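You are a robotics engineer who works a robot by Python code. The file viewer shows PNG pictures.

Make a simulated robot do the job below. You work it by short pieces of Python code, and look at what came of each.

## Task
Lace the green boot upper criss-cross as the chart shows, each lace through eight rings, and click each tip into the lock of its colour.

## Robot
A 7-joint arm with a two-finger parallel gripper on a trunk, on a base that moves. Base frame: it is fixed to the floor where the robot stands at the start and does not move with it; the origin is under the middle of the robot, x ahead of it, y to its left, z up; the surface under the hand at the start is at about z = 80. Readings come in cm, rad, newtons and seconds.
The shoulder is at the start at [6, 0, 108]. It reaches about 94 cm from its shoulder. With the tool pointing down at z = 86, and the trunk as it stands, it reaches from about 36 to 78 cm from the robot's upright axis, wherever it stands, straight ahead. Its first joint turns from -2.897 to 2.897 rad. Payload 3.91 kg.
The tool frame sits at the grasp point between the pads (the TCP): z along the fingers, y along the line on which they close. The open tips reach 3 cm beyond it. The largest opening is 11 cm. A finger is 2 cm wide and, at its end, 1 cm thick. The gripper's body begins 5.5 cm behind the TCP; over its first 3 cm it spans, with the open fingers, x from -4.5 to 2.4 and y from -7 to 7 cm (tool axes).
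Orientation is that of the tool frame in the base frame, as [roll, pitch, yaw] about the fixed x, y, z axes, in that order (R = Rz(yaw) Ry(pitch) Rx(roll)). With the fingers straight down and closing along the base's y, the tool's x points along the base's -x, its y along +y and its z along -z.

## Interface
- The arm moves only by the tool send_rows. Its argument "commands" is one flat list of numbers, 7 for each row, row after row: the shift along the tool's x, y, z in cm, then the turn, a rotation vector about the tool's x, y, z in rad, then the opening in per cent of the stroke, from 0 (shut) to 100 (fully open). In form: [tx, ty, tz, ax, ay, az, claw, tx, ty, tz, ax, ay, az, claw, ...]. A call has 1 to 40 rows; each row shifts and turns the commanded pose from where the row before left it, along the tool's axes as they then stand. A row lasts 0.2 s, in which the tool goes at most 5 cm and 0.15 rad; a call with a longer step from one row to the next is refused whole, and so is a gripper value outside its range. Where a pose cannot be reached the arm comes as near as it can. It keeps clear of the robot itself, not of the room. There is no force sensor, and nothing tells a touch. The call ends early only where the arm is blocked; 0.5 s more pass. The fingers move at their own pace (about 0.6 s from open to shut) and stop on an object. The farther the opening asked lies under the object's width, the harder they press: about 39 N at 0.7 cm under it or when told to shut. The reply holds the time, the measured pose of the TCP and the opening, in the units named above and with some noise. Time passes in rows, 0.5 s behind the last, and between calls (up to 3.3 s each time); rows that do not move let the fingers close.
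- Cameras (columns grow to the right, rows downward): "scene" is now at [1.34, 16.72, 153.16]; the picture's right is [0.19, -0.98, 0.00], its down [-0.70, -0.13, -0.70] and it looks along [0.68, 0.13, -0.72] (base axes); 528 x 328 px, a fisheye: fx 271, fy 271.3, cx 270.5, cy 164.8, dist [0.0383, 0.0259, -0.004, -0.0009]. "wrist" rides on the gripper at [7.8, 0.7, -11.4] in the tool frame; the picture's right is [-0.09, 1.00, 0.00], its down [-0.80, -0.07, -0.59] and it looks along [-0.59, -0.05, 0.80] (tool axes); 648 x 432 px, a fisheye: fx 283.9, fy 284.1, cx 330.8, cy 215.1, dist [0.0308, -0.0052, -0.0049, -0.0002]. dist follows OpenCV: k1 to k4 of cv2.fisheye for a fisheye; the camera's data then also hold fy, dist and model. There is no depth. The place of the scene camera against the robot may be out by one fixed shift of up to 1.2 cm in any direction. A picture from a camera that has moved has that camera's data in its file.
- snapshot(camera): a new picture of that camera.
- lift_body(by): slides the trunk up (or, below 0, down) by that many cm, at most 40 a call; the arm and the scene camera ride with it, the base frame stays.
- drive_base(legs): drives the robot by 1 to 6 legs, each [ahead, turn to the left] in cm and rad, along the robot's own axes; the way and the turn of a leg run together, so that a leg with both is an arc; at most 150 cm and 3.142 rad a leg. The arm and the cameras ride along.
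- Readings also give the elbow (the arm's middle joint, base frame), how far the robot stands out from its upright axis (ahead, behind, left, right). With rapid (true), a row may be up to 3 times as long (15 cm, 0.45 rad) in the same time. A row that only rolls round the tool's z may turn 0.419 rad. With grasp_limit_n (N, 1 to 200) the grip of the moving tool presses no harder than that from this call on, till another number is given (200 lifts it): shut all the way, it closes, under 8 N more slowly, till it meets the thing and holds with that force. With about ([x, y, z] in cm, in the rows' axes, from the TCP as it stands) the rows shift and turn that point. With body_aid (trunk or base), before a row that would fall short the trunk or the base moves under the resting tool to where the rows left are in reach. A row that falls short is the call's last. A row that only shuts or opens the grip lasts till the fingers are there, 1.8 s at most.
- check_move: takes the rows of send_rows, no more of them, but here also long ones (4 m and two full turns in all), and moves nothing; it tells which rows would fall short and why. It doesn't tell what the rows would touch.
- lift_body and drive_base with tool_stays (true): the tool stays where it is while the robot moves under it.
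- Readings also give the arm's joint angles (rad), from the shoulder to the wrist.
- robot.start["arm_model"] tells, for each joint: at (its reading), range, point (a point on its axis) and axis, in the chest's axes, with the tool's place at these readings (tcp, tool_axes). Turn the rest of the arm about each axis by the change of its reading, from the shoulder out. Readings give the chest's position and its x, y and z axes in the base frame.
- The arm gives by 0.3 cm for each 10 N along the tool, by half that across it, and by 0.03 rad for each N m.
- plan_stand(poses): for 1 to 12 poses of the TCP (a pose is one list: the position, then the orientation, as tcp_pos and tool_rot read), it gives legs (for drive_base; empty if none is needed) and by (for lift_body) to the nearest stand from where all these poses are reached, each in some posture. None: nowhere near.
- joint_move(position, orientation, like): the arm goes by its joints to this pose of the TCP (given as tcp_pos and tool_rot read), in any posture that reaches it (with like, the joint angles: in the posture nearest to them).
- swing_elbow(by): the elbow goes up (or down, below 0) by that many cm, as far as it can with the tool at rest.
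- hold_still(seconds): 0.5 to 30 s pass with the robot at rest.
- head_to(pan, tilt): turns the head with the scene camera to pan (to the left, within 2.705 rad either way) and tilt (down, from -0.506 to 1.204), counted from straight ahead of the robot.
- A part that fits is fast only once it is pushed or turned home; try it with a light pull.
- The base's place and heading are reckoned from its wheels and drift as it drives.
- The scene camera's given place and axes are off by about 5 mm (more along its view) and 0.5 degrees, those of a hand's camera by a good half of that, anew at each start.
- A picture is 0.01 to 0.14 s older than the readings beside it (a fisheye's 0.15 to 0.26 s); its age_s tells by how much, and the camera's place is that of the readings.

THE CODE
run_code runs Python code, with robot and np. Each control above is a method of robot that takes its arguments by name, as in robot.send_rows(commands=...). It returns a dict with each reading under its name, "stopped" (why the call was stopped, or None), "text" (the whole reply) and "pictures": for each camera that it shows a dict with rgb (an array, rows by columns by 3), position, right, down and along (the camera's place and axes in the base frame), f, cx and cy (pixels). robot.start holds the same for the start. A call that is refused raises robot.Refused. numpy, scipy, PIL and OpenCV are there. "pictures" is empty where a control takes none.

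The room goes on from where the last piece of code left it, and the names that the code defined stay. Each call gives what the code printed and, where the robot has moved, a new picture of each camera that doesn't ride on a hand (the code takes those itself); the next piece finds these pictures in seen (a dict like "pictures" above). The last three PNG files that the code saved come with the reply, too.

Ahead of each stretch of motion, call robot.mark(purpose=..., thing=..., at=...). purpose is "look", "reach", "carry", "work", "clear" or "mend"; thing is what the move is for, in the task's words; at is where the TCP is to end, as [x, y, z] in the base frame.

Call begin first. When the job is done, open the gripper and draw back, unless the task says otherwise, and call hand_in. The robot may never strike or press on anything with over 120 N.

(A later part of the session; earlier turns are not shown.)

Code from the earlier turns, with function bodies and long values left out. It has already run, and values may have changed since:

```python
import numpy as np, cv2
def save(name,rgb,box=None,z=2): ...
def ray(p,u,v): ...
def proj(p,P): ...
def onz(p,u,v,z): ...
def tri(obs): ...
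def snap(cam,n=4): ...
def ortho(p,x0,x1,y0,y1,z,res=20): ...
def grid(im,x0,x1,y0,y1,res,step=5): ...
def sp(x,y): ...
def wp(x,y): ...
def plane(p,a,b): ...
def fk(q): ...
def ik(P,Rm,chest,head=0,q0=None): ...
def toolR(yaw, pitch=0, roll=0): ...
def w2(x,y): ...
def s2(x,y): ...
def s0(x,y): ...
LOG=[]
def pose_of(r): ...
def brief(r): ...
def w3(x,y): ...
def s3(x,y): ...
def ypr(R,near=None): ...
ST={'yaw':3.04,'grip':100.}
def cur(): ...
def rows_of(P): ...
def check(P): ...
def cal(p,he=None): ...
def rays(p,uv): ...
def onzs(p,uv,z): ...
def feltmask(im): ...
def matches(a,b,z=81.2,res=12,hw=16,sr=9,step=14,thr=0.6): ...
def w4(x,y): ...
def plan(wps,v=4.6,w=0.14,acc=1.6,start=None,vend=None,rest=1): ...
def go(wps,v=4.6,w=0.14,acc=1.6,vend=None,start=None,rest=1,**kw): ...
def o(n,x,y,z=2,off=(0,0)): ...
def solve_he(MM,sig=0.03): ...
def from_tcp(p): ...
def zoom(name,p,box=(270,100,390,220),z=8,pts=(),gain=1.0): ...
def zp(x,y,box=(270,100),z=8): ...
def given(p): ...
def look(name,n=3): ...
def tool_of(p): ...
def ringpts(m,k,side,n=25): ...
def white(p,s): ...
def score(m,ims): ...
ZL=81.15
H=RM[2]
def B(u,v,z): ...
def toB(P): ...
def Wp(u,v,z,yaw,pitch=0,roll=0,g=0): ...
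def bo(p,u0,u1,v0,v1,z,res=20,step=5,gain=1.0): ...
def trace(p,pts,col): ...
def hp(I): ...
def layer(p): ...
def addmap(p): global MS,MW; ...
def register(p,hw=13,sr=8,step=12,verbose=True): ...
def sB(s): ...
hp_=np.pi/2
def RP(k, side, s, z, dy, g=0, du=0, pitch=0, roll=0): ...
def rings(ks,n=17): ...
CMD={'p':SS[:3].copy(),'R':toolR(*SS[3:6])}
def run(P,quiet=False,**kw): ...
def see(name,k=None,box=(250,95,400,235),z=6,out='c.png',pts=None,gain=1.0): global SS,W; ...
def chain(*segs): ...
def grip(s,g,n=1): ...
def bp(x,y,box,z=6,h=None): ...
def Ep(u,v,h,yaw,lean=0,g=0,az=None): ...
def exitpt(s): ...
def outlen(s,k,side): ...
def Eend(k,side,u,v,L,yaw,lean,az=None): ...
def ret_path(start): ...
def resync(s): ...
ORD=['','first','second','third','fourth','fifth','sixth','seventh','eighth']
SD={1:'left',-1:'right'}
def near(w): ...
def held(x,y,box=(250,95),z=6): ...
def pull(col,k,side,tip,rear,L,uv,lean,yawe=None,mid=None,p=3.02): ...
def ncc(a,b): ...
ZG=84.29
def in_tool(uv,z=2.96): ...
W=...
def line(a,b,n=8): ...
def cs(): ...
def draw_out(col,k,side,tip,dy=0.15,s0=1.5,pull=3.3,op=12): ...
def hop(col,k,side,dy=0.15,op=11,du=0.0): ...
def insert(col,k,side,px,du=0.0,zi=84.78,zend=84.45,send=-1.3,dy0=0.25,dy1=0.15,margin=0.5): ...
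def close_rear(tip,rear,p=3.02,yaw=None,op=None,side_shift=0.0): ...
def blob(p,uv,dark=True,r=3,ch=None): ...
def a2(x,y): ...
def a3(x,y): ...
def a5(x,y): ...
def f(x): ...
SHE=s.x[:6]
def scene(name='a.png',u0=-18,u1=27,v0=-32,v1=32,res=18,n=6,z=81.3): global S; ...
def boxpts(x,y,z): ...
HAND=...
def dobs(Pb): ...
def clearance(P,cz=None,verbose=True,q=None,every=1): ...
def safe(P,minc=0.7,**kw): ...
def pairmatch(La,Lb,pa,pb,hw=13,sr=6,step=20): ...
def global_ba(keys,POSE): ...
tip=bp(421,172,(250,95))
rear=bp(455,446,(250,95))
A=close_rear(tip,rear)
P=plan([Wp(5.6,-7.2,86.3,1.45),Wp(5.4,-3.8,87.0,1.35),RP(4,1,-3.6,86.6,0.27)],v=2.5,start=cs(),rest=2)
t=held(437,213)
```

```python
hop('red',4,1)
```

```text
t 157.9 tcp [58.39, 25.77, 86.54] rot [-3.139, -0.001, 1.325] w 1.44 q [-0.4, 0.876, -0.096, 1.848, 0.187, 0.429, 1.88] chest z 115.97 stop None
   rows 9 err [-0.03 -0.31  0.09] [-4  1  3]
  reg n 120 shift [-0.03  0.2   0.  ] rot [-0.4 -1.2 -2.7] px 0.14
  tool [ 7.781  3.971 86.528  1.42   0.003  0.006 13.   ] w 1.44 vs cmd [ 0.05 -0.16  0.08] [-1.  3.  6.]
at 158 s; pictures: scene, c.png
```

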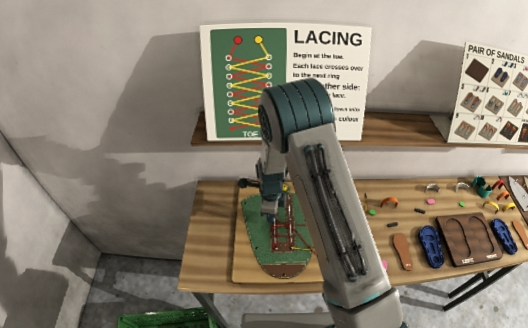

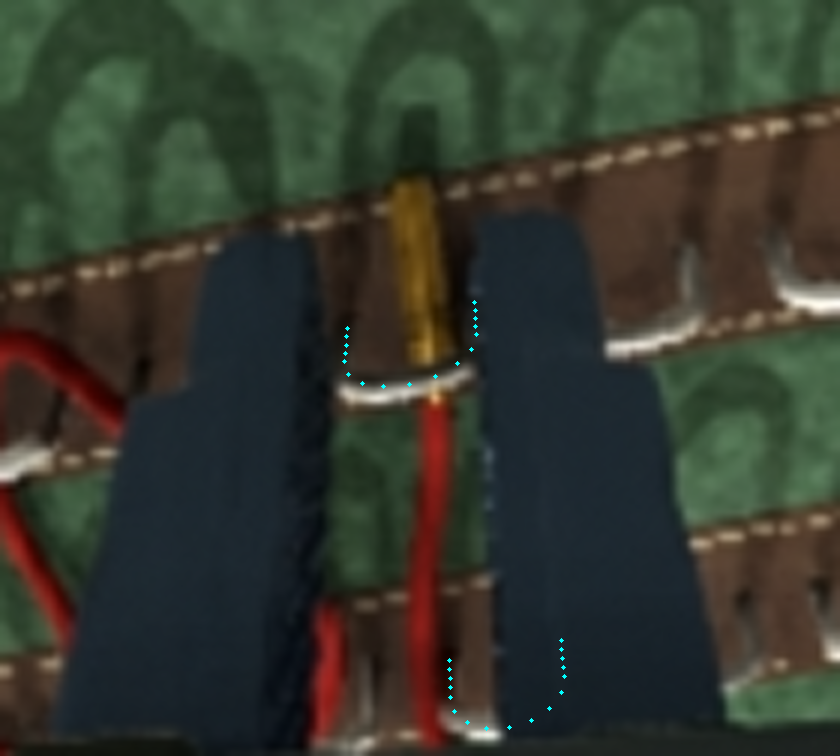

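```python
tip=bp(410,176,(260,130)); print(tip)
draw_out('red',4,1,tip)
```

```text
[ 7.931  4.364 81.36 ]
sticks out 1.78 du 0.12 back 2.72
t 162.1 tcp [58.58, 26.43, 84.43] rot [3.136, -0.002, 1.329] w 1.35 q [-0.417, 0.925, -0.099, 1.831, 0.208, 0.391, 1.878] chest z 115.97 stop None
   rows 17 err [ 0.03 -0.17  0.01] [ 0  2 -6]
  reg n 109 shift [0.07 0.28 0.05] rot [ 0.5 -1.4 -1.1] px 0.17
  tool [ 7.786  4.782 84.496  1.42   0.003 -0.003 12.   ] w 1.35 vs cmd [-0.03  0.12  0.08] [-1.  3. -3.]
at 162 s; pictures: scene, c.png
```

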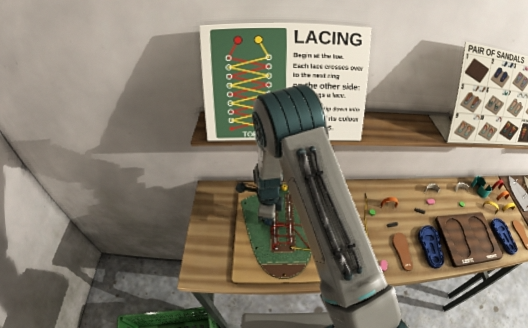

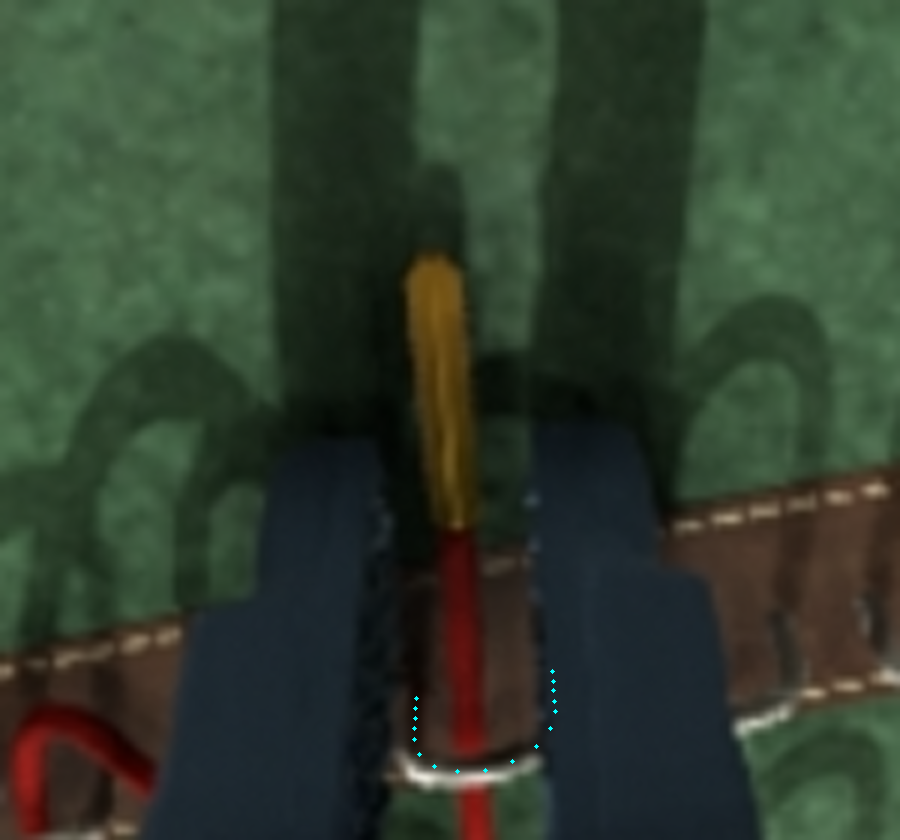

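```python
tip=bp(432,253,(250,95)); rear=bp(456,530,(250,95)); print(tip,rear)
P=pull('red',4,1,tip,rear,59,(-8,17),0.3,p=2.97)
if safe(P): scene()
```

```text
[ 8.195  7.494 81.36 ] [ 7.697  4.591 81.36 ]
grip at [ 7.693  4.567 84.31   1.401 -0.     0.    12.   ]
every row is in reach
  clearance (np.float64(2.1), 8, 'hand', np.float64(2.34), 'arm', np.float64(2.1), 'ikerr', np.float64(0.0), array([ 7.602, 10.846, 87.606,  1.431,  0.   ,  0.   ,  0.   ]))
t 167.6 tcp [43.09, 40.92, 140.29] rot [2.901, -0.168, 1.6] w 0.45 q [-0.92, -0.07, -0.126, 1.588, -0.028, 1.332, 2.257] chest z 116.06 stop None
   rows 23 err [-0.12  0.17 -0.13] [ -1 -10   2]
at 169 s; pictures: scene, a.png
```

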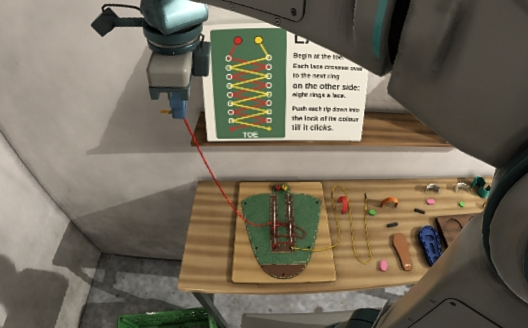

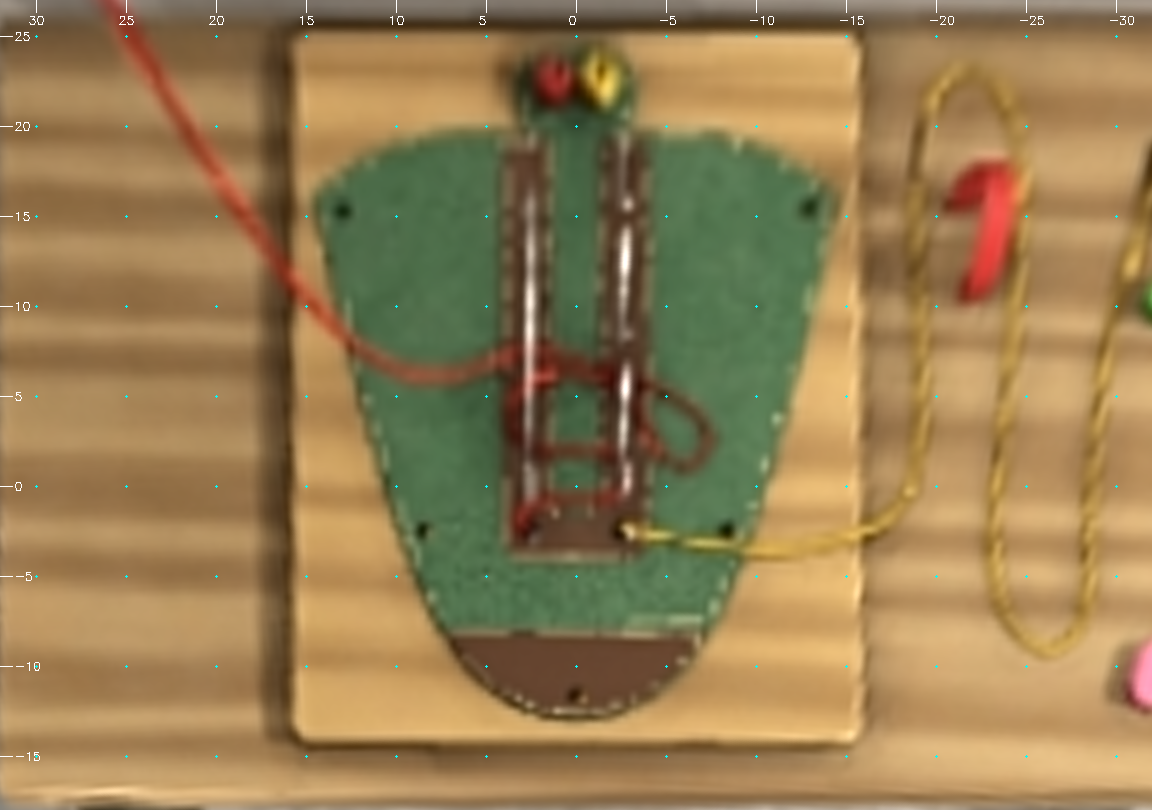

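```python
y=ST['yaw']-H
E=Eend(4,1,-10,18,74.5,1.75,0.55)
P=plan([E],v=2.2,vend=0.5,start=cs(),rest=2)
if safe(P): scene(u0=-8,u1=18,v0=-14,v1=16,res=32,n=10)
```

```text
every row is in reach
  clearance (np.float64(15.83), 0, 'hand', np.float64(15.83), 'arm', np.float64(24.34), 'ikerr', np.float64(0.0), array([ -8.757,  17.335, 140.423,   1.693,   0.178,  -0.242,   0.   ]))
t 171.1 tcp [40.53, 41.53, 155.73] rot [2.678, -0.297, 1.728] w 0.45 q [-0.916, -0.101, -0.061, 1.21, -0.038, 1.489, 2.229] chest z 116.06 stop None
   rows 12 err [-0.18  0.11 -0.19] [ -3 -10   0]
at 172 s; pictures: scene, a.png
```

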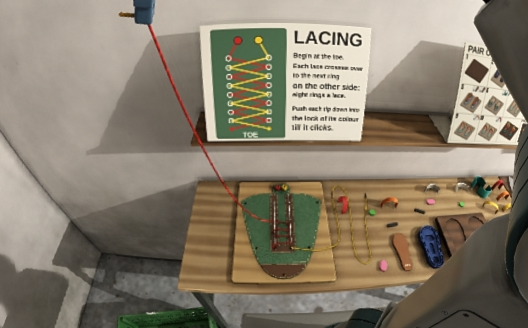

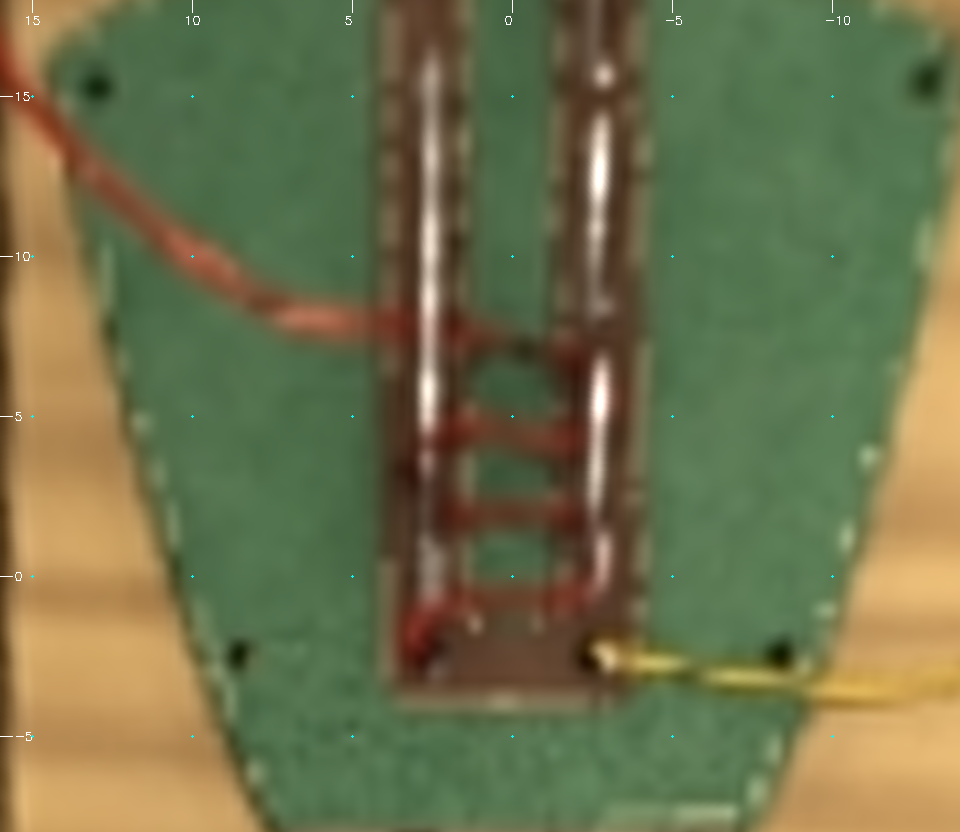

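```python
robot.mark(purpose='carry',thing='red lace tip to the fifth right ring',at=list(RP(5,-1,-3.55,86.4,0.25)[:3]))
y1=1.5*np.pi+0.25
P1=plan([Ep(-15,23,66.5,2.6,0.4)],start=cs(),rest=0)
s=P1[-1].copy(); s[2]-=21
P2=plan([Ep(-9,31,37,3.3,0.25),Ep(0.5,30.5,27,4.0,0.05),Ep(4,21,15,4.55),Ep(6,12,5,4.9),Ep(7.9,5,2.8,y1),RP(5,-1,-3.55,86.4,0.25)+[0,0,0,2*np.pi,0,0,0]],start=s,rest=2)
c=clearance(P2,cz=95)
if c>0.7 and safe(P1,quiet=True):
    LAST=robot.lift_body(by=-21); CMD['p'][2]-=21; brief(LAST)
    if safe(P2):
        ST['yaw']-=2*np.pi
        see('red5a',5); scene()
```

```text
clearance (np.float64(1.54), 16, 'hand', np.float64(1.54), 'arm', np.float64(5.54), 'ikerr', np.float64(0.0), array([ 3.762, 20.331, 99.422,  4.538, -0.   ,  0.   ,  0.   ]))
every row is in reach
  clearance (np.float64(21.22), 0, 'hand', np.float64(21.22), 'arm', np.float64(35.75), 'ikerr', np.float64(0.0), array([-11.309,  17.773, 155.919,   1.823,   0.307,  -0.464,   0.   ]))
t 177.1 tcp [36.0, 46.77, 129.4] rot [2.744, 0.023, 2.5] w 0.45 q [-1.061, -0.072, -0.051, 1.309, -0.017, 1.504, 1.541] chest z 94.96 stop None
every row is in reach
  clearance (np.float64(1.54), 16, 'hand', np.float64(1.54), 'arm', np.float64(5.54), 'ikerr', np.float64(0.0), array([ 3.762, 20.331, 99.422,  4.538, -0.   ,  0.   ,  0.   ]))
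t 183.4 tcp [59.43, 22.32, 86.28] rot [-3.139, -0.004, -1.416] w 0.45 q [-0.169, 0.476, 0.113, 1.819, -0.075, 0.846, -1.508] chest z 95.06 stop None
   rows 25 err [-0.07 -0.36 -0.12] [-3  4  3]
  reg n 134 shift [ 0.    0.06 -0.01] rot [-0.7 -2.2 -0.5] px 0.09
  tool [ 9.06   0.613 86.357 -1.323  0.003  0.004  0.   ] w 0.45 vs cmd [-0.06 -0.23 -0.04] [-3.  3.  4.]
at 183 s; pictures: scene, c.png, a.png
```

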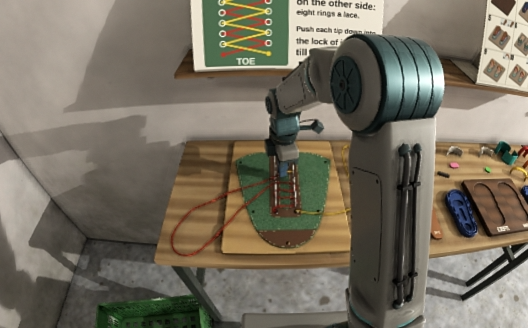

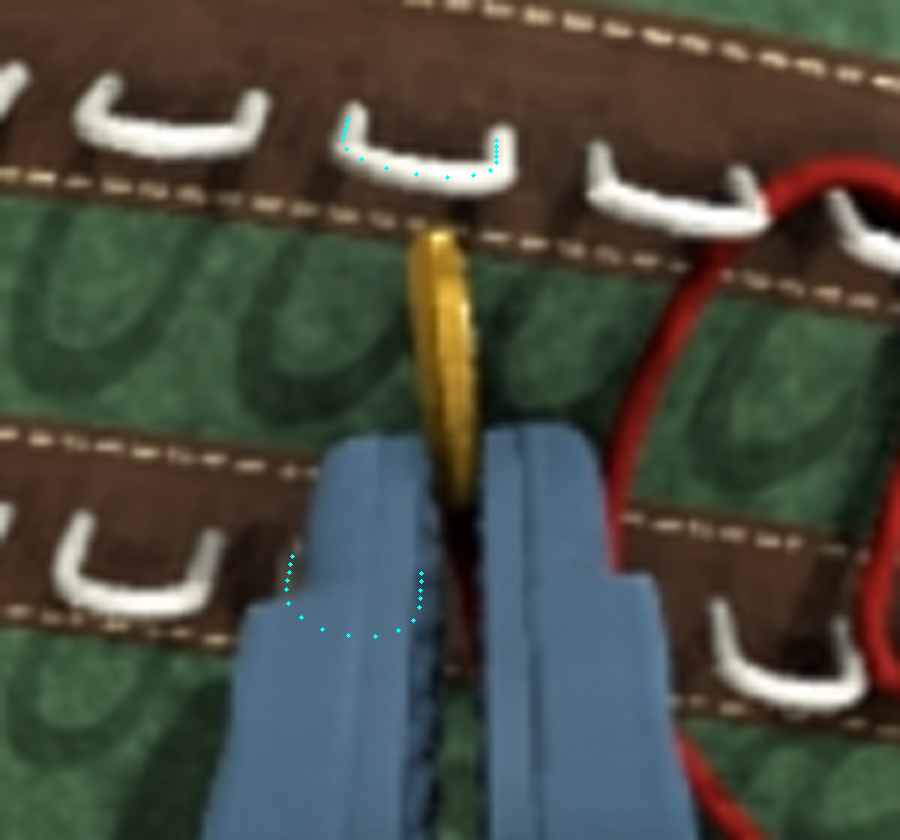

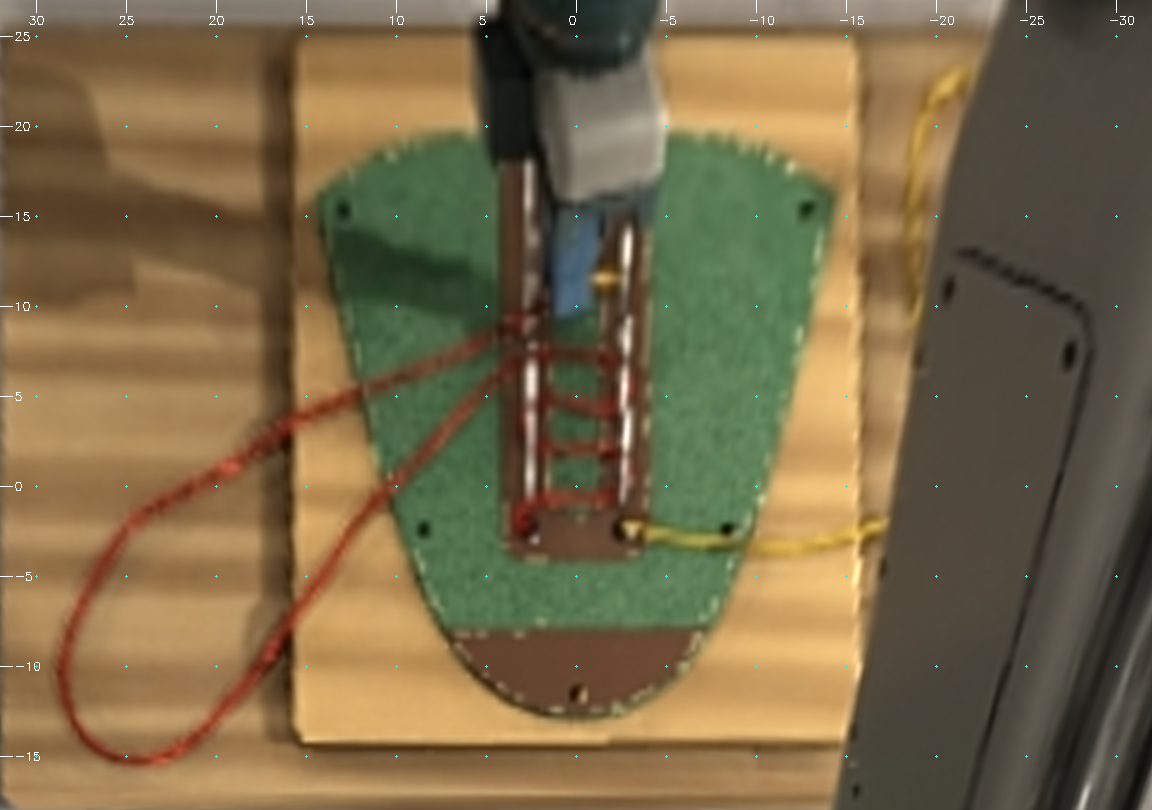

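```python
addmap(W)
t=held(436,227)
insert('red',5,-1,t[0])
```

```text
held tip [3.05  0.059 2.96 ]
t 184.9 tcp [60.06, 20.51, 84.56] rot [3.138, -0.004, -1.511] w 0.45 q [-0.152, 0.515, 0.087, 1.815, -0.063, 0.817, -1.461] chest z 95.06 stop None
   rows 7 err [0.08 0.04 0.11] [ 2  4 -4]
  reg n 134 shift [-0.13 -0.02  0.02] rot [ 0.2  0.9 -3.1] px 0.08
  tool [ 9.855 -1.15  84.558 -1.417  0.003 -0.002  0.   ] w 0.45 vs cmd [0.05 0.16 0.11] [ 4.  3. -2.]
at 185 s; pictures: scene, c.png
```

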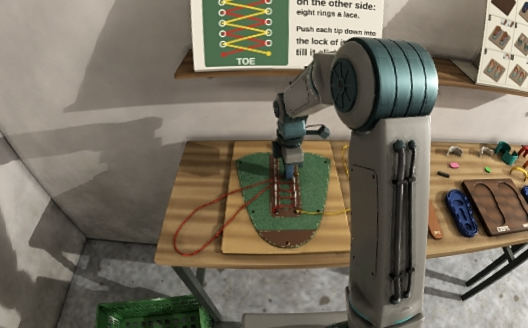

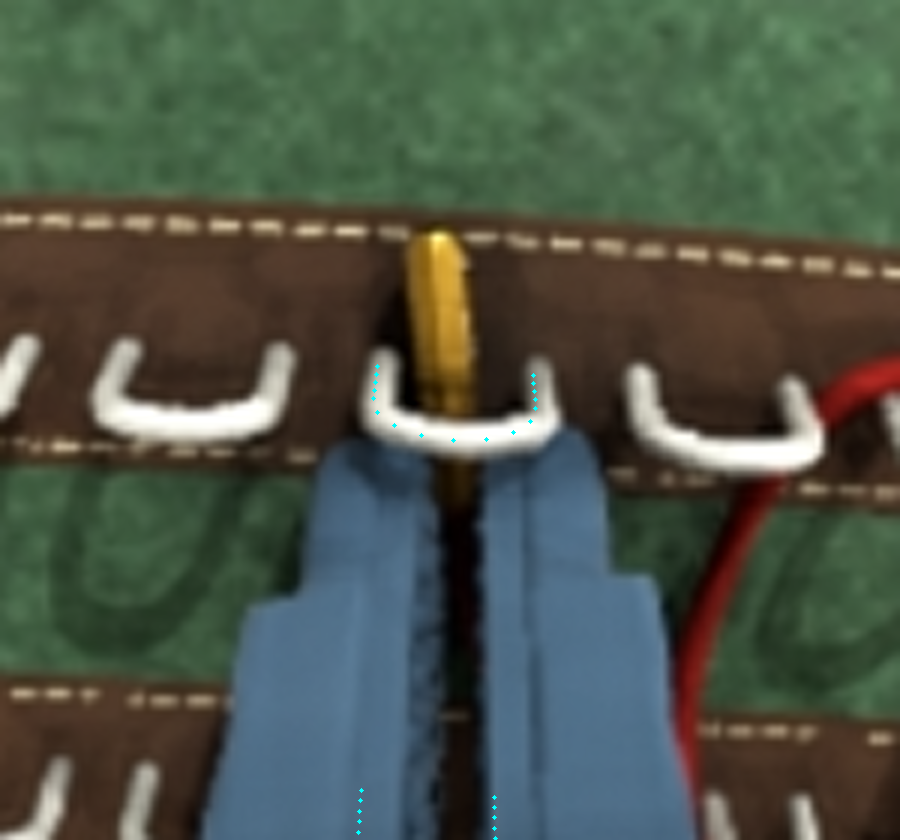

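```python
def hop(col,k,side,dy=0.15,op=11,du=0.0,zt=86.75,minc=0.6,roll=0.0):
    robot.mark(purpose='work',thing=f'{col} lace tip: change grip to the outer side of the ring',at=list(RP(k,side,1.5,ZG,dy)[:3]))
    Bq=grip(cs(),op,2)
    C=plan([near(w) for w in [RP(k,side,-1.6,min(85.6,zt-0.7),dy,op,du),RP(k,side,-1.45,zt-0.15,dy,13,du),RP(k,side,0,zt,dy,13,du),RP(k,side,1.55,zt-0.2,dy,13,du)]],v=1.3,start=Bq[-1],rest=2)
    if clearance(C)<minc: print('NOT RUN'); return
    run(chain(Bq,C)); see(f'{col}{k}c',k,box=(260,130,400,256))
hop('red',5,-1,zt=86.35)
```

```text
clearance (np.float64(1.15), 7, 'hand', np.float64(1.55), 'arm', np.float64(1.15), 'ikerr', np.float64(0.0), array([10.232, -4.133, 86.15 , -1.421,  0.   ,  0.   , 13.   ]))
t 187.1 tcp [60.17, 17.67, 86.44] rot [3.138, -0.004, -1.511] w 1.43 q [-0.094, 0.483, 0.087, 1.81, -0.059, 0.852, -1.522] chest z 95.06 stop None
   rows 9 err [0.02 0.05 0.29] [ 2  4 -4]
  reg n 154 shift [-0.   -0.04  0.03] rot [ 0.1 -1.2 -0.9] px 0.06
  tool [10.156 -4.08  86.244 -1.42   0.004 -0.002 13.   ] w 1.43 vs cmd [-0.08  0.05  0.09] [ 1.  4. -2.]
at 187 s; pictures: scene, c.png
```

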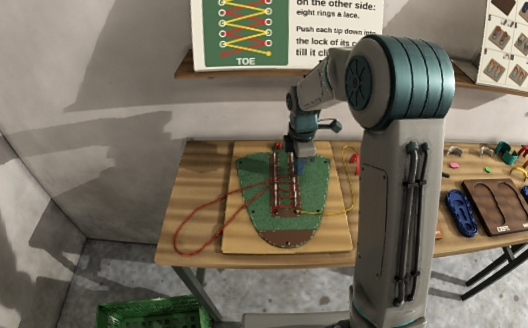

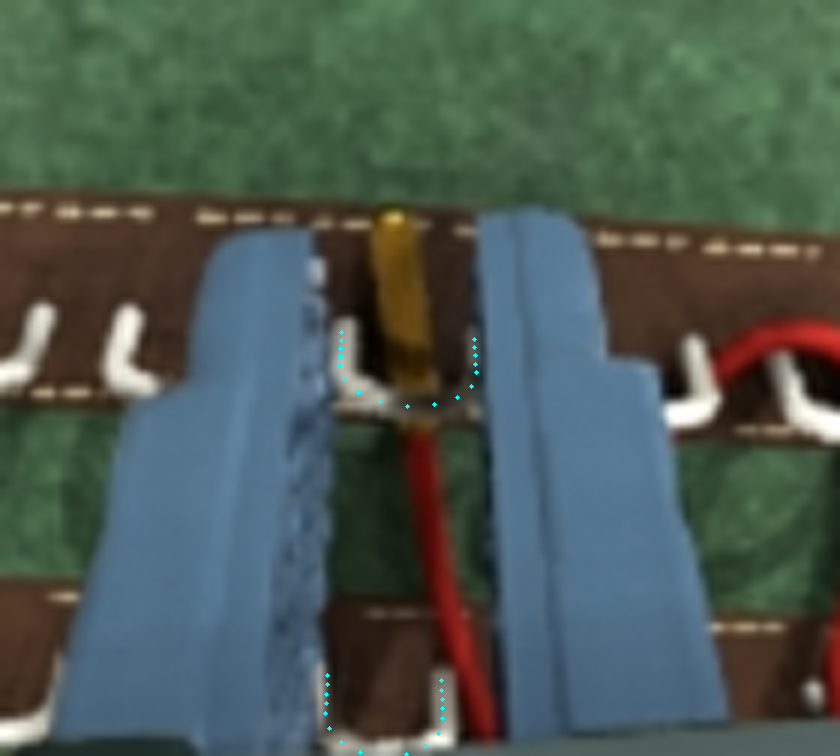

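```python
tip=bp(392,208,(260,130)); print(tip)
draw_out('red',5,-1,tip)
```

```text
[10.268 -4.251 81.36 ]
sticks out 1.67 du 0.01 back 2.83
t 191.2 tcp [60.34, 17.28, 84.43] rot [3.139, 0.005, -1.513] w 1.43 q [-0.073, 0.517, 0.096, 1.817, -0.059, 0.813, -1.534] chest z 95.06 stop None
   rows 17 err [0.17 0.07 0.01] [ 0 -5 -3]
  reg n 138 shift [-0.11  0.03  0.08] rot [-0.  -1.8 -1. ] px 0.08
  tool [10.422 -4.497 84.425 -1.42  -0.004 -0.002 12.   ] w 1.43 vs cmd [0.13 0.05 0.  ] [ 1. -4. -2.]
at 191 s; pictures: scene, c.png
```

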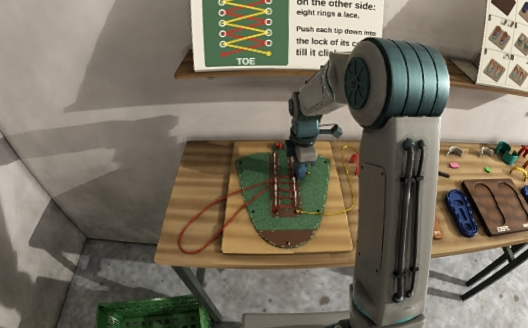

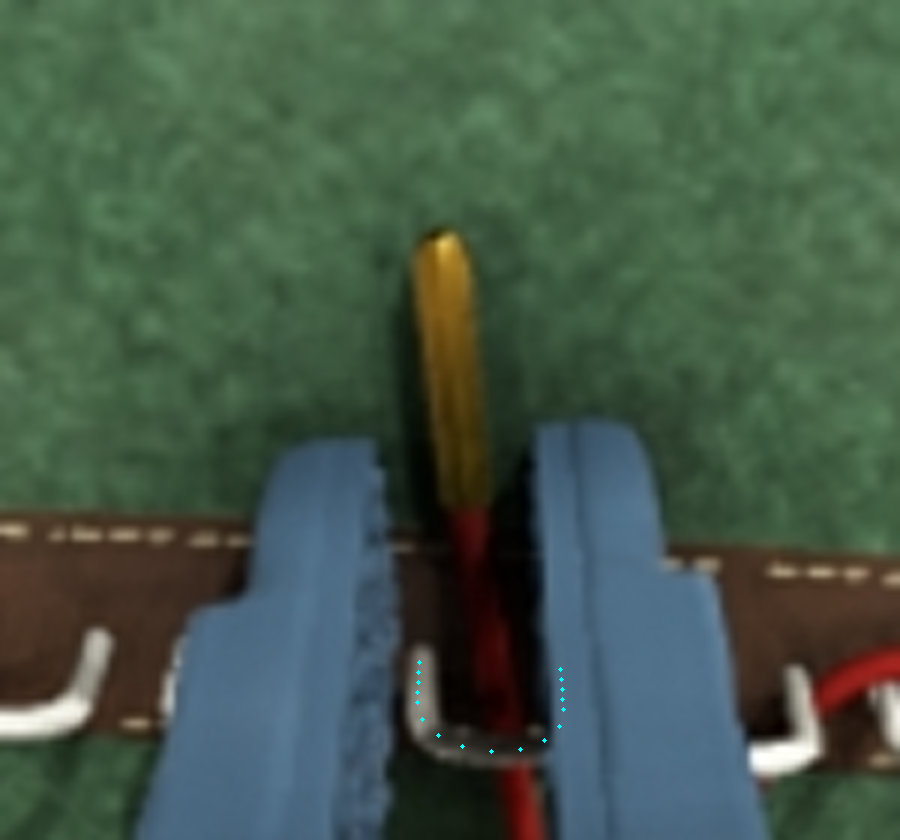

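```python
tip=bp(440,230,(250,95)); rear=bp(468,510,(250,95)); print(tip,rear)
def pull(col,k,side,tip,rear,L,uv,lean,yawe=None,mid=None,p=2.98,vend=0.45):
    uk=2.5*(k-1); y0=near(Wp(0,0,0,side*(hp_-0.15)))[3]-H; ye=y0+side*0.25 if yawe is None else yawe
    E=Eend(k,side,uv[0],uv[1],L,ye,lean); hE=toB(exitpt(E))[2]-ZL
    robot.mark(purpose='work',thing=f'pull the {col} lace through the {ORD[k]} {SD[side]} ring',at=list(E[:3]))
    A=close_rear(tip,rear,p=p)
    wps=mid or [Ep(uk+0.5,side*8,1.8,y0),Ep(min(uk-2,2),side*15,15,y0+side*0.05),Ep((min(uk-2,2)+uv[0])/2,(side*15+uv[1])/2,(15+hE)/2,(y0+ye)/2,lean*0.25)]
    C=plan(wps+[E],start=A[-1],rest=2,vend=vend)
    return chain(A,C)
P=pull('red',5,-1,tip,rear,67.6,(-12,-20),0.75,yawe=-1.8,mid=[Ep(9.8,-7.5,1.0,-1.45),Ep(5,-13,7,-1.52),Ep(-3,-17,30,-1.62,0.15)])
if safe(P): scene(u0=-8,u1=20,v0=-18,v1=12,res=32,n=8)
```

```text
[10.777 -7.448 81.36 ] [10.346 -4.542 81.36 ]
grip at [10.34  -4.5   84.31  -1.424  0.     0.    12.   ]
every row is in reach
  clearance (np.float64(1.95), 0, 'hand', np.float64(3.01), 'arm', np.float64(1.95), 'ikerr', np.float64(0.0), array([10.422, -4.497, 84.425, -1.42 , -0.004, -0.002, 12.   ]))
t 198.0 tcp [34.3, 3.79, 146.12] rot [-2.386, -0.051, -1.914] w 0.45 q [0.161, -0.319, -0.079, 1.045, -0.061, 1.66, -1.623] chest z 95.02 stop None
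   rows 29 err [-0.08  0.04  0.05] [-2 -1  7]
at 199 s; pictures: scene, a.png
```

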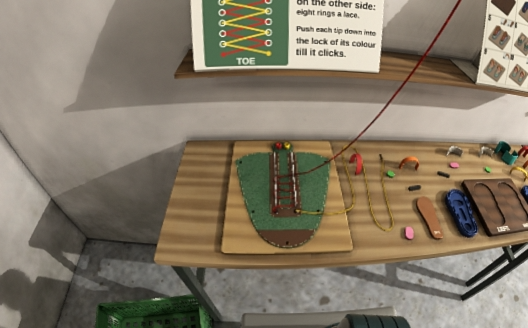

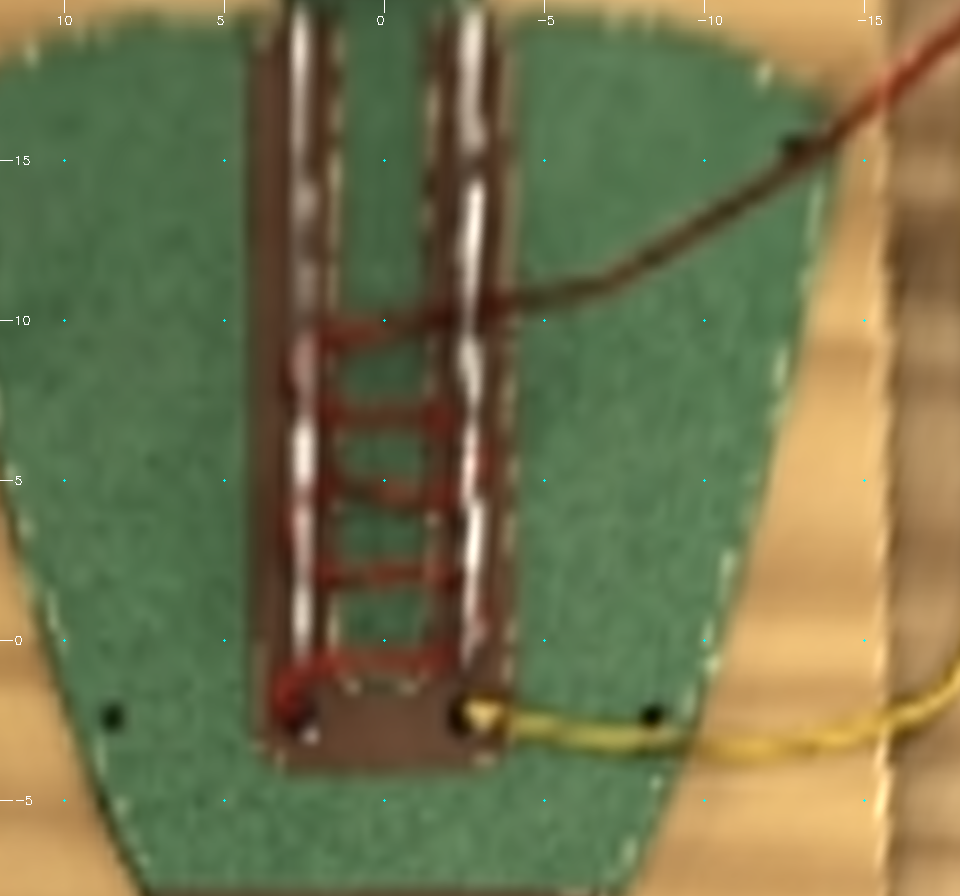

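```python
for cz in (80,75,70,65):
    out=[]
    for k in (6,7,8):
        for z,roll in ((84.8,0),(86.2,0),(86.3,0.15)):
            w=RP(k,1,0,z,0.15,0,0,0,roll); q0=np.array([-0.3,0.6,0,1.3,0,1.2,1.7])
            out.append(clearance([w],cz,False,q0))
    q,e,pts=ik(w[:3],toolR(*RP(8,1,0,85,0.15)[3:6]),np.array([4.52,15.42,cz]),-0.1013,q0)
    print(cz,np.array(out).reshape(3,3).tolist(),q.round(2),round(e,2),toB(pts[3]).round(0))
print(toB(RP(8,1,0,86,0.15,0,0,0,0.15)[:3]+toolR(*RP(8,1,0,86,0.15,0,0,0,0.15)[3:6])@[0,0,-20.5]))
```

```text
80 [[1.65, 0.45, -0.52], [0.68, -0.49, -0.94], [0.15, -0.99, -1.03]] [-0.25  0.55 -0.    1.23  0.    1.36  1.97] 0.0 [-16.  -6. 110.]
75 [[1.91, 0.71, 0.01], [1.21, 0.04, -0.12], [0.95, -0.17, 0.12]] [-0.25  0.55 -0.    1.09  0.    1.5   1.97] 0.0 [-17.  -6. 105.]
70 [[2.18, 0.82, 0.59], [1.77, 0.52, 0.67], [1.73, 0.52, 0.54]] [-0.25  0.57 -0.    0.91  0.    1.66  1.97] 0.0 [-16.  -6. 100.]
65 [[2.21, 0.82, 0.93], [2.16, 0.8, 0.93], [2.16, 0.8, 0.54]] [-0.25  0.64 -0.    0.64  0.    1.86  1.97] 0.0 [-14.  -5.  93.]
[ 20.529   2.142 106.27 ]
at 199 s; pictures: none, as the robot has not moved
```

```python
def clearance(P,cz=None,verbose=True,q=None,every=1):
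    ch=np.array([4.52,15.42,LAST['chest position'][2] if cz is None else cz]); q=np.array(LAST['joint angles']) if q is None else q; worst=(99,); wt=99
    for i,s in list(enumerate(P))[::every]:
        R=toolR(*s[3:6]); dh=(dobs(toB(s[:3]+HAND[:,:3]@R.T))-HAND[:,3]).min()
        q,e,pts=ik(s[:3],R,ch,-0.1013,q); t=np.linspace(0,1,13)[:,None]
        da=(dobs(toB(pts[5]+(pts[4]-pts[5])*t))-np.interp(t[:,0],[0,0.15,1],[3.9,4.5,5.3])).min(); de=dobs(toB(pts[3]))-8.5
        Pb=toB(pts[1]+(pts[3]-pts[1])*t); dt=(np.hypot(np.maximum(-16.7-Pb[:,0],0),np.maximum(Pb[:,2]-81,0))-6.5).min(); wt=min(wt,dt)
        m=min(dh,da,de,dt)
        if m<worst[0]: worst=(round(float(m),2),i,'hand',round(float(dh),2),'arm',round(float(da),2),'ikerr',round(float(e),2),sB(s)[:3].round(1).tolist())
    if verbose: print('  clearance',worst,'table',round(float(wt),1))
    return worst[0]
robot.mark(purpose='carry',thing='red lace tip to the sixth left ring',at=list(RP(6,1,-3.55,86.1,0.25)[:3]))
y1=-1.5*np.pi-0.25
P1=plan([Ep(-16,-23.5,59,-2.7,0.7)],start=cs(),rest=0)
s=P1[-1].copy(); s[2]-=26
P2=plan([Ep(-9,-28,27,-3.4,0.45),Ep(0.5,-25,18,-4.1,0.15),Ep(5.5,-15,7,-4.7),Ep(9.8,-6,2.4,y1),RP(6,1,-3.55,86.15,0.25)-[0,0,0,2*np.pi,0,0,0]],start=s,rest=2)
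c=clearance(P2,cz=69)
if c>0.6 and safe(P1,quiet=True):
    LAST=robot.lift_body(by=-26); CMD['p'][2]-=26; brief(LAST)
    if safe(P2,minc=0.6):
        ST['yaw']+=2*np.pi
        see('red6a',6); S=cal(snap('scene',6),SHE); save('a.png',np.clip(S['rgb'],0,255),None,2.5); print(LAST['elbow'])
```

```text
clearance (1.02, 24, 'hand', 1.02, 'arm', 1.02, 'ikerr', 0.0, [11.6, -0.8, 86.2]) table 8.5
every row is in reach
  clearance (19.81, 0, 'hand', 23.24, 'arm', 38.27, 'ikerr', 0.0, [-14.2, -20.3, 146.1]) table 19.8
t 202.7 tcp [29.92, 1.6, 132.24] rot [-2.547, 0.402, -2.666] w 0.45 q [0.36, -0.443, -0.051, 1.26, -0.058, 1.621, -0.888] chest z 85.21 stop None
every row is in reach
  clearance (0.69, 24, 'hand', 1.02, 'arm', 0.69, 'ikerr', 0.0, [11.6, -0.8, 86.2]) table 15.1
!! t: 208.7
tcp_pos: [56.85, 13.31, 104.27]
tool_rot: [3.033, -0.063, 1.234]
width: 0.45
joint angles: [0.154, 0.147, 0.25, 1.471, -0.01, 1.408, 1.897]
elbow: [19.53, 13.32, 122.34]
joints allow a turn about the tool's z of: [1.047, -5.061]
trunk travel left (down, up): [-29.7, 31.3]
robot x, y, heading: [4.5, 15.35, -0.101]
stands out: [57.8, 25.3, 25.8, 25.8]
chest position: [4.3, 15.38, 85.17]
chest axes: [[0.9944, -0.1053, 0.0013], [0.1053, 0.9944, 0.0004], [-0.0014, -0.0002, 1.0]]
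head pan, tilt: [0.0, 0.799]
stopped in row 21: the arm was blocked; the commanded pose is now the measured one
at 209 s; pictures: scene
```

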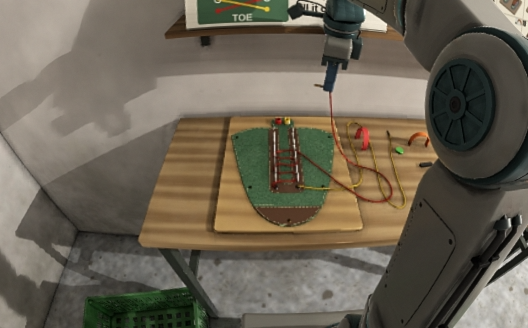

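```python
ST['yaw']=1.234; ST['grip']=0.
print(sB(cur())); print(LOG[-2]['text'])
S=cal(snap('scene',6),SHE); save('a.png',np.clip(S['rgb'],0,255),(150,0,430,130),4.5)
W=look('bump'); save('b.png',W['rgb'],None,1.6)
```

```text
[  7.343  -8.732 104.27    1.326   0.063  -0.109   0.   ]
t: 200.9
tcp_pos: [29.77, 1.66, 141.98]
tool_rot: [-2.542, 0.398, -2.665]
width: 0.45
joint angles: [0.356, -0.449, -0.047, 1.271, -0.066, 1.614, -0.887]
elbow: [-1.36, 20.47, 131.16]
joints allow a turn about the tool's z of: [0.0, -2.618]
trunk travel left (down, up): [-39.6, 21.4]
robot x, y, heading: [4.33, 15.67, -0.101]
stands out: [29.2, 25.4, 25.8, 25.8]
chest position: [4.5, 15.46, 95.12]
chest axes: [[0.9949, -0.1013, 0.0002], [0.1013, 0.9949, -0.0001], [-0.0002, 0.0001, 1.0]]
head pan, tilt: [0.0, 0.799]
at 209 s; pictures: a.png, b.png
```

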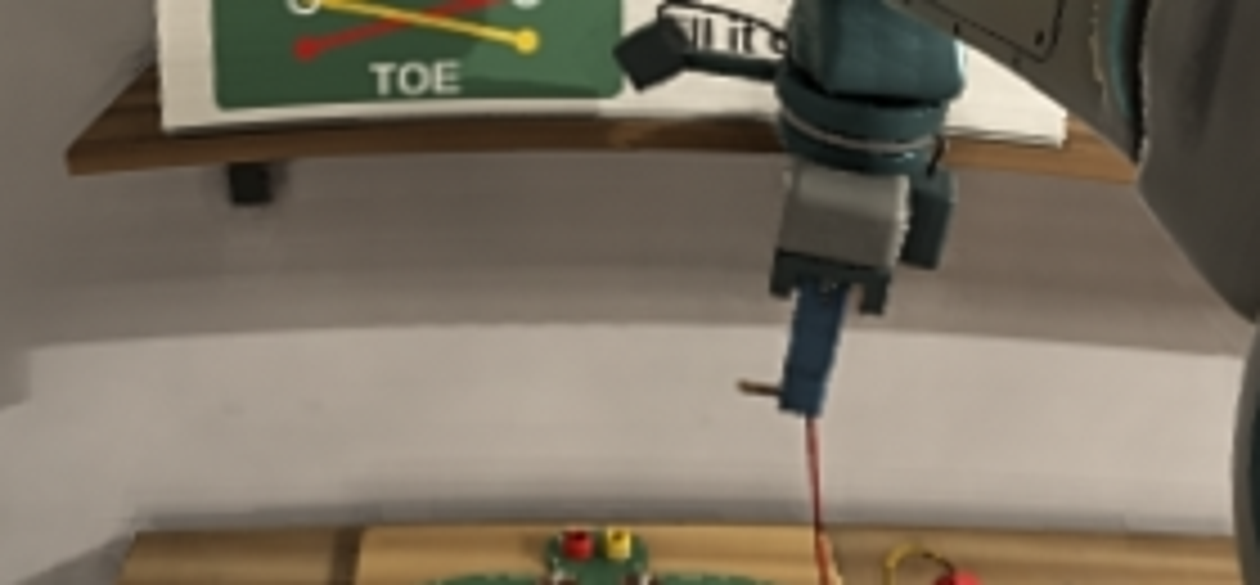

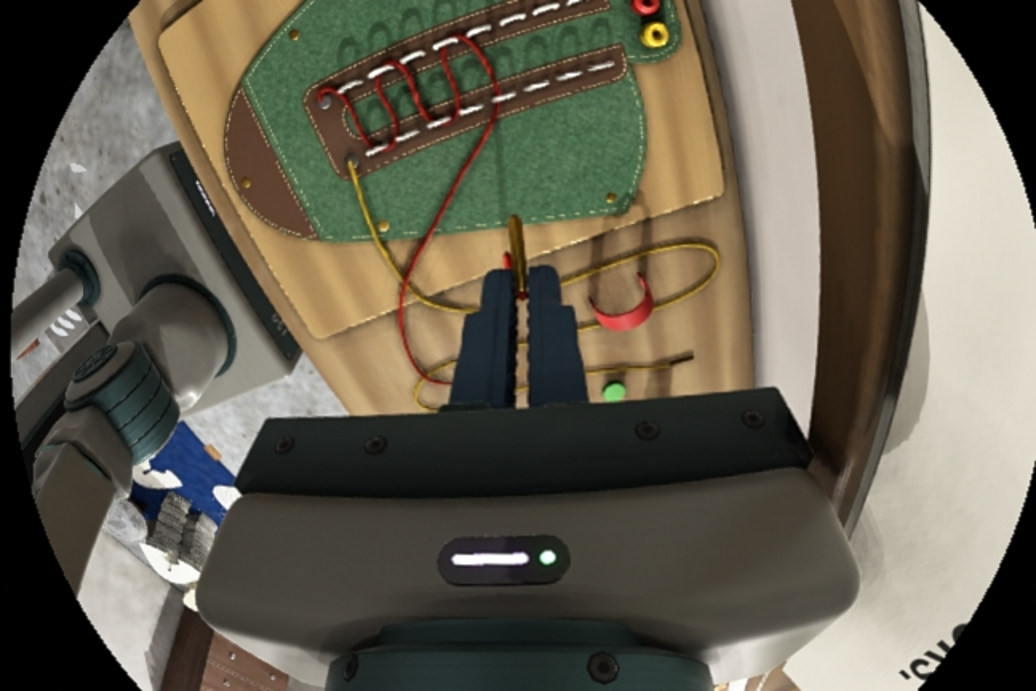

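```python
resync(cur()); s=sB(cur())
robot.mark(purpose='mend',thing='back the hand away from the shelf edge',at=list(B(2.5,-9,104.2)))
go([Wp(s[0]-2,s[1],s[2],s[3],0.04,-0.08),Wp(2.5,-9,104.2,1.33)],v=2,rest=2)
print(LAST['text'])
see('back'); S=cal(snap('scene',6),SHE); save('a.png',np.clip(S['rgb'],0,255),None,2.5)
zoom('b.png',S,(150,0,430,130),4.5,[B(12.9,v,111.42) for v in range(-45,28,3)]+[B(13.86,14.05,116.16),B(13.98,4.26,116.16)])
```

```text
t 210.5 tcp [52.25, 13.35, 104.37] rot [-3.108, 0.016, 1.242] w 0.45 q [0.145, 0.101, 0.244, 1.52, -0.03, 1.56, 1.892] chest z 85.16 stop None
   rows 6 err [ 0.25 -0.14  0.17] [  4 -16  34]
t: 210.5
tcp_pos: [52.25, 13.35, 104.37]
tool_rot: [-3.108, 0.016, 1.242]
width: 0.45
joint angles: [0.145, 0.101, 0.244, 1.52, -0.03, 1.56, 1.892]
elbow: [17.87, 13.9, 123.0]
joints allow a turn about the tool's z of: [1.047, -4.887]
trunk travel left (down, up): [-29.7, 31.3]
robot x, y, heading: [4.49, 15.35, -0.103]
stands out: [54.1, 25.3, 25.8, 25.8]
chest position: [4.55, 15.45, 85.16]
chest axes: [[0.9944, -0.106, 0.0], [0.106, 0.9944, -0.0001], [0.0, 0.0001, 1.0]]
head pan, tilt: [0.0, 0.799]
  reg n 132 shift [ 0.05  0.25 -0.03] rot [ 1.6 -0.3 -0.9] px 0.05
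  tool [  2.783  -8.817 104.149   1.335  -0.015   0.033   0.   ] w 0.45 vs cmd [ 0.28  0.18 -0.05] [  5. -15.  33.]
at 211 s; pictures: scene, c.png, a.png, b.png
```

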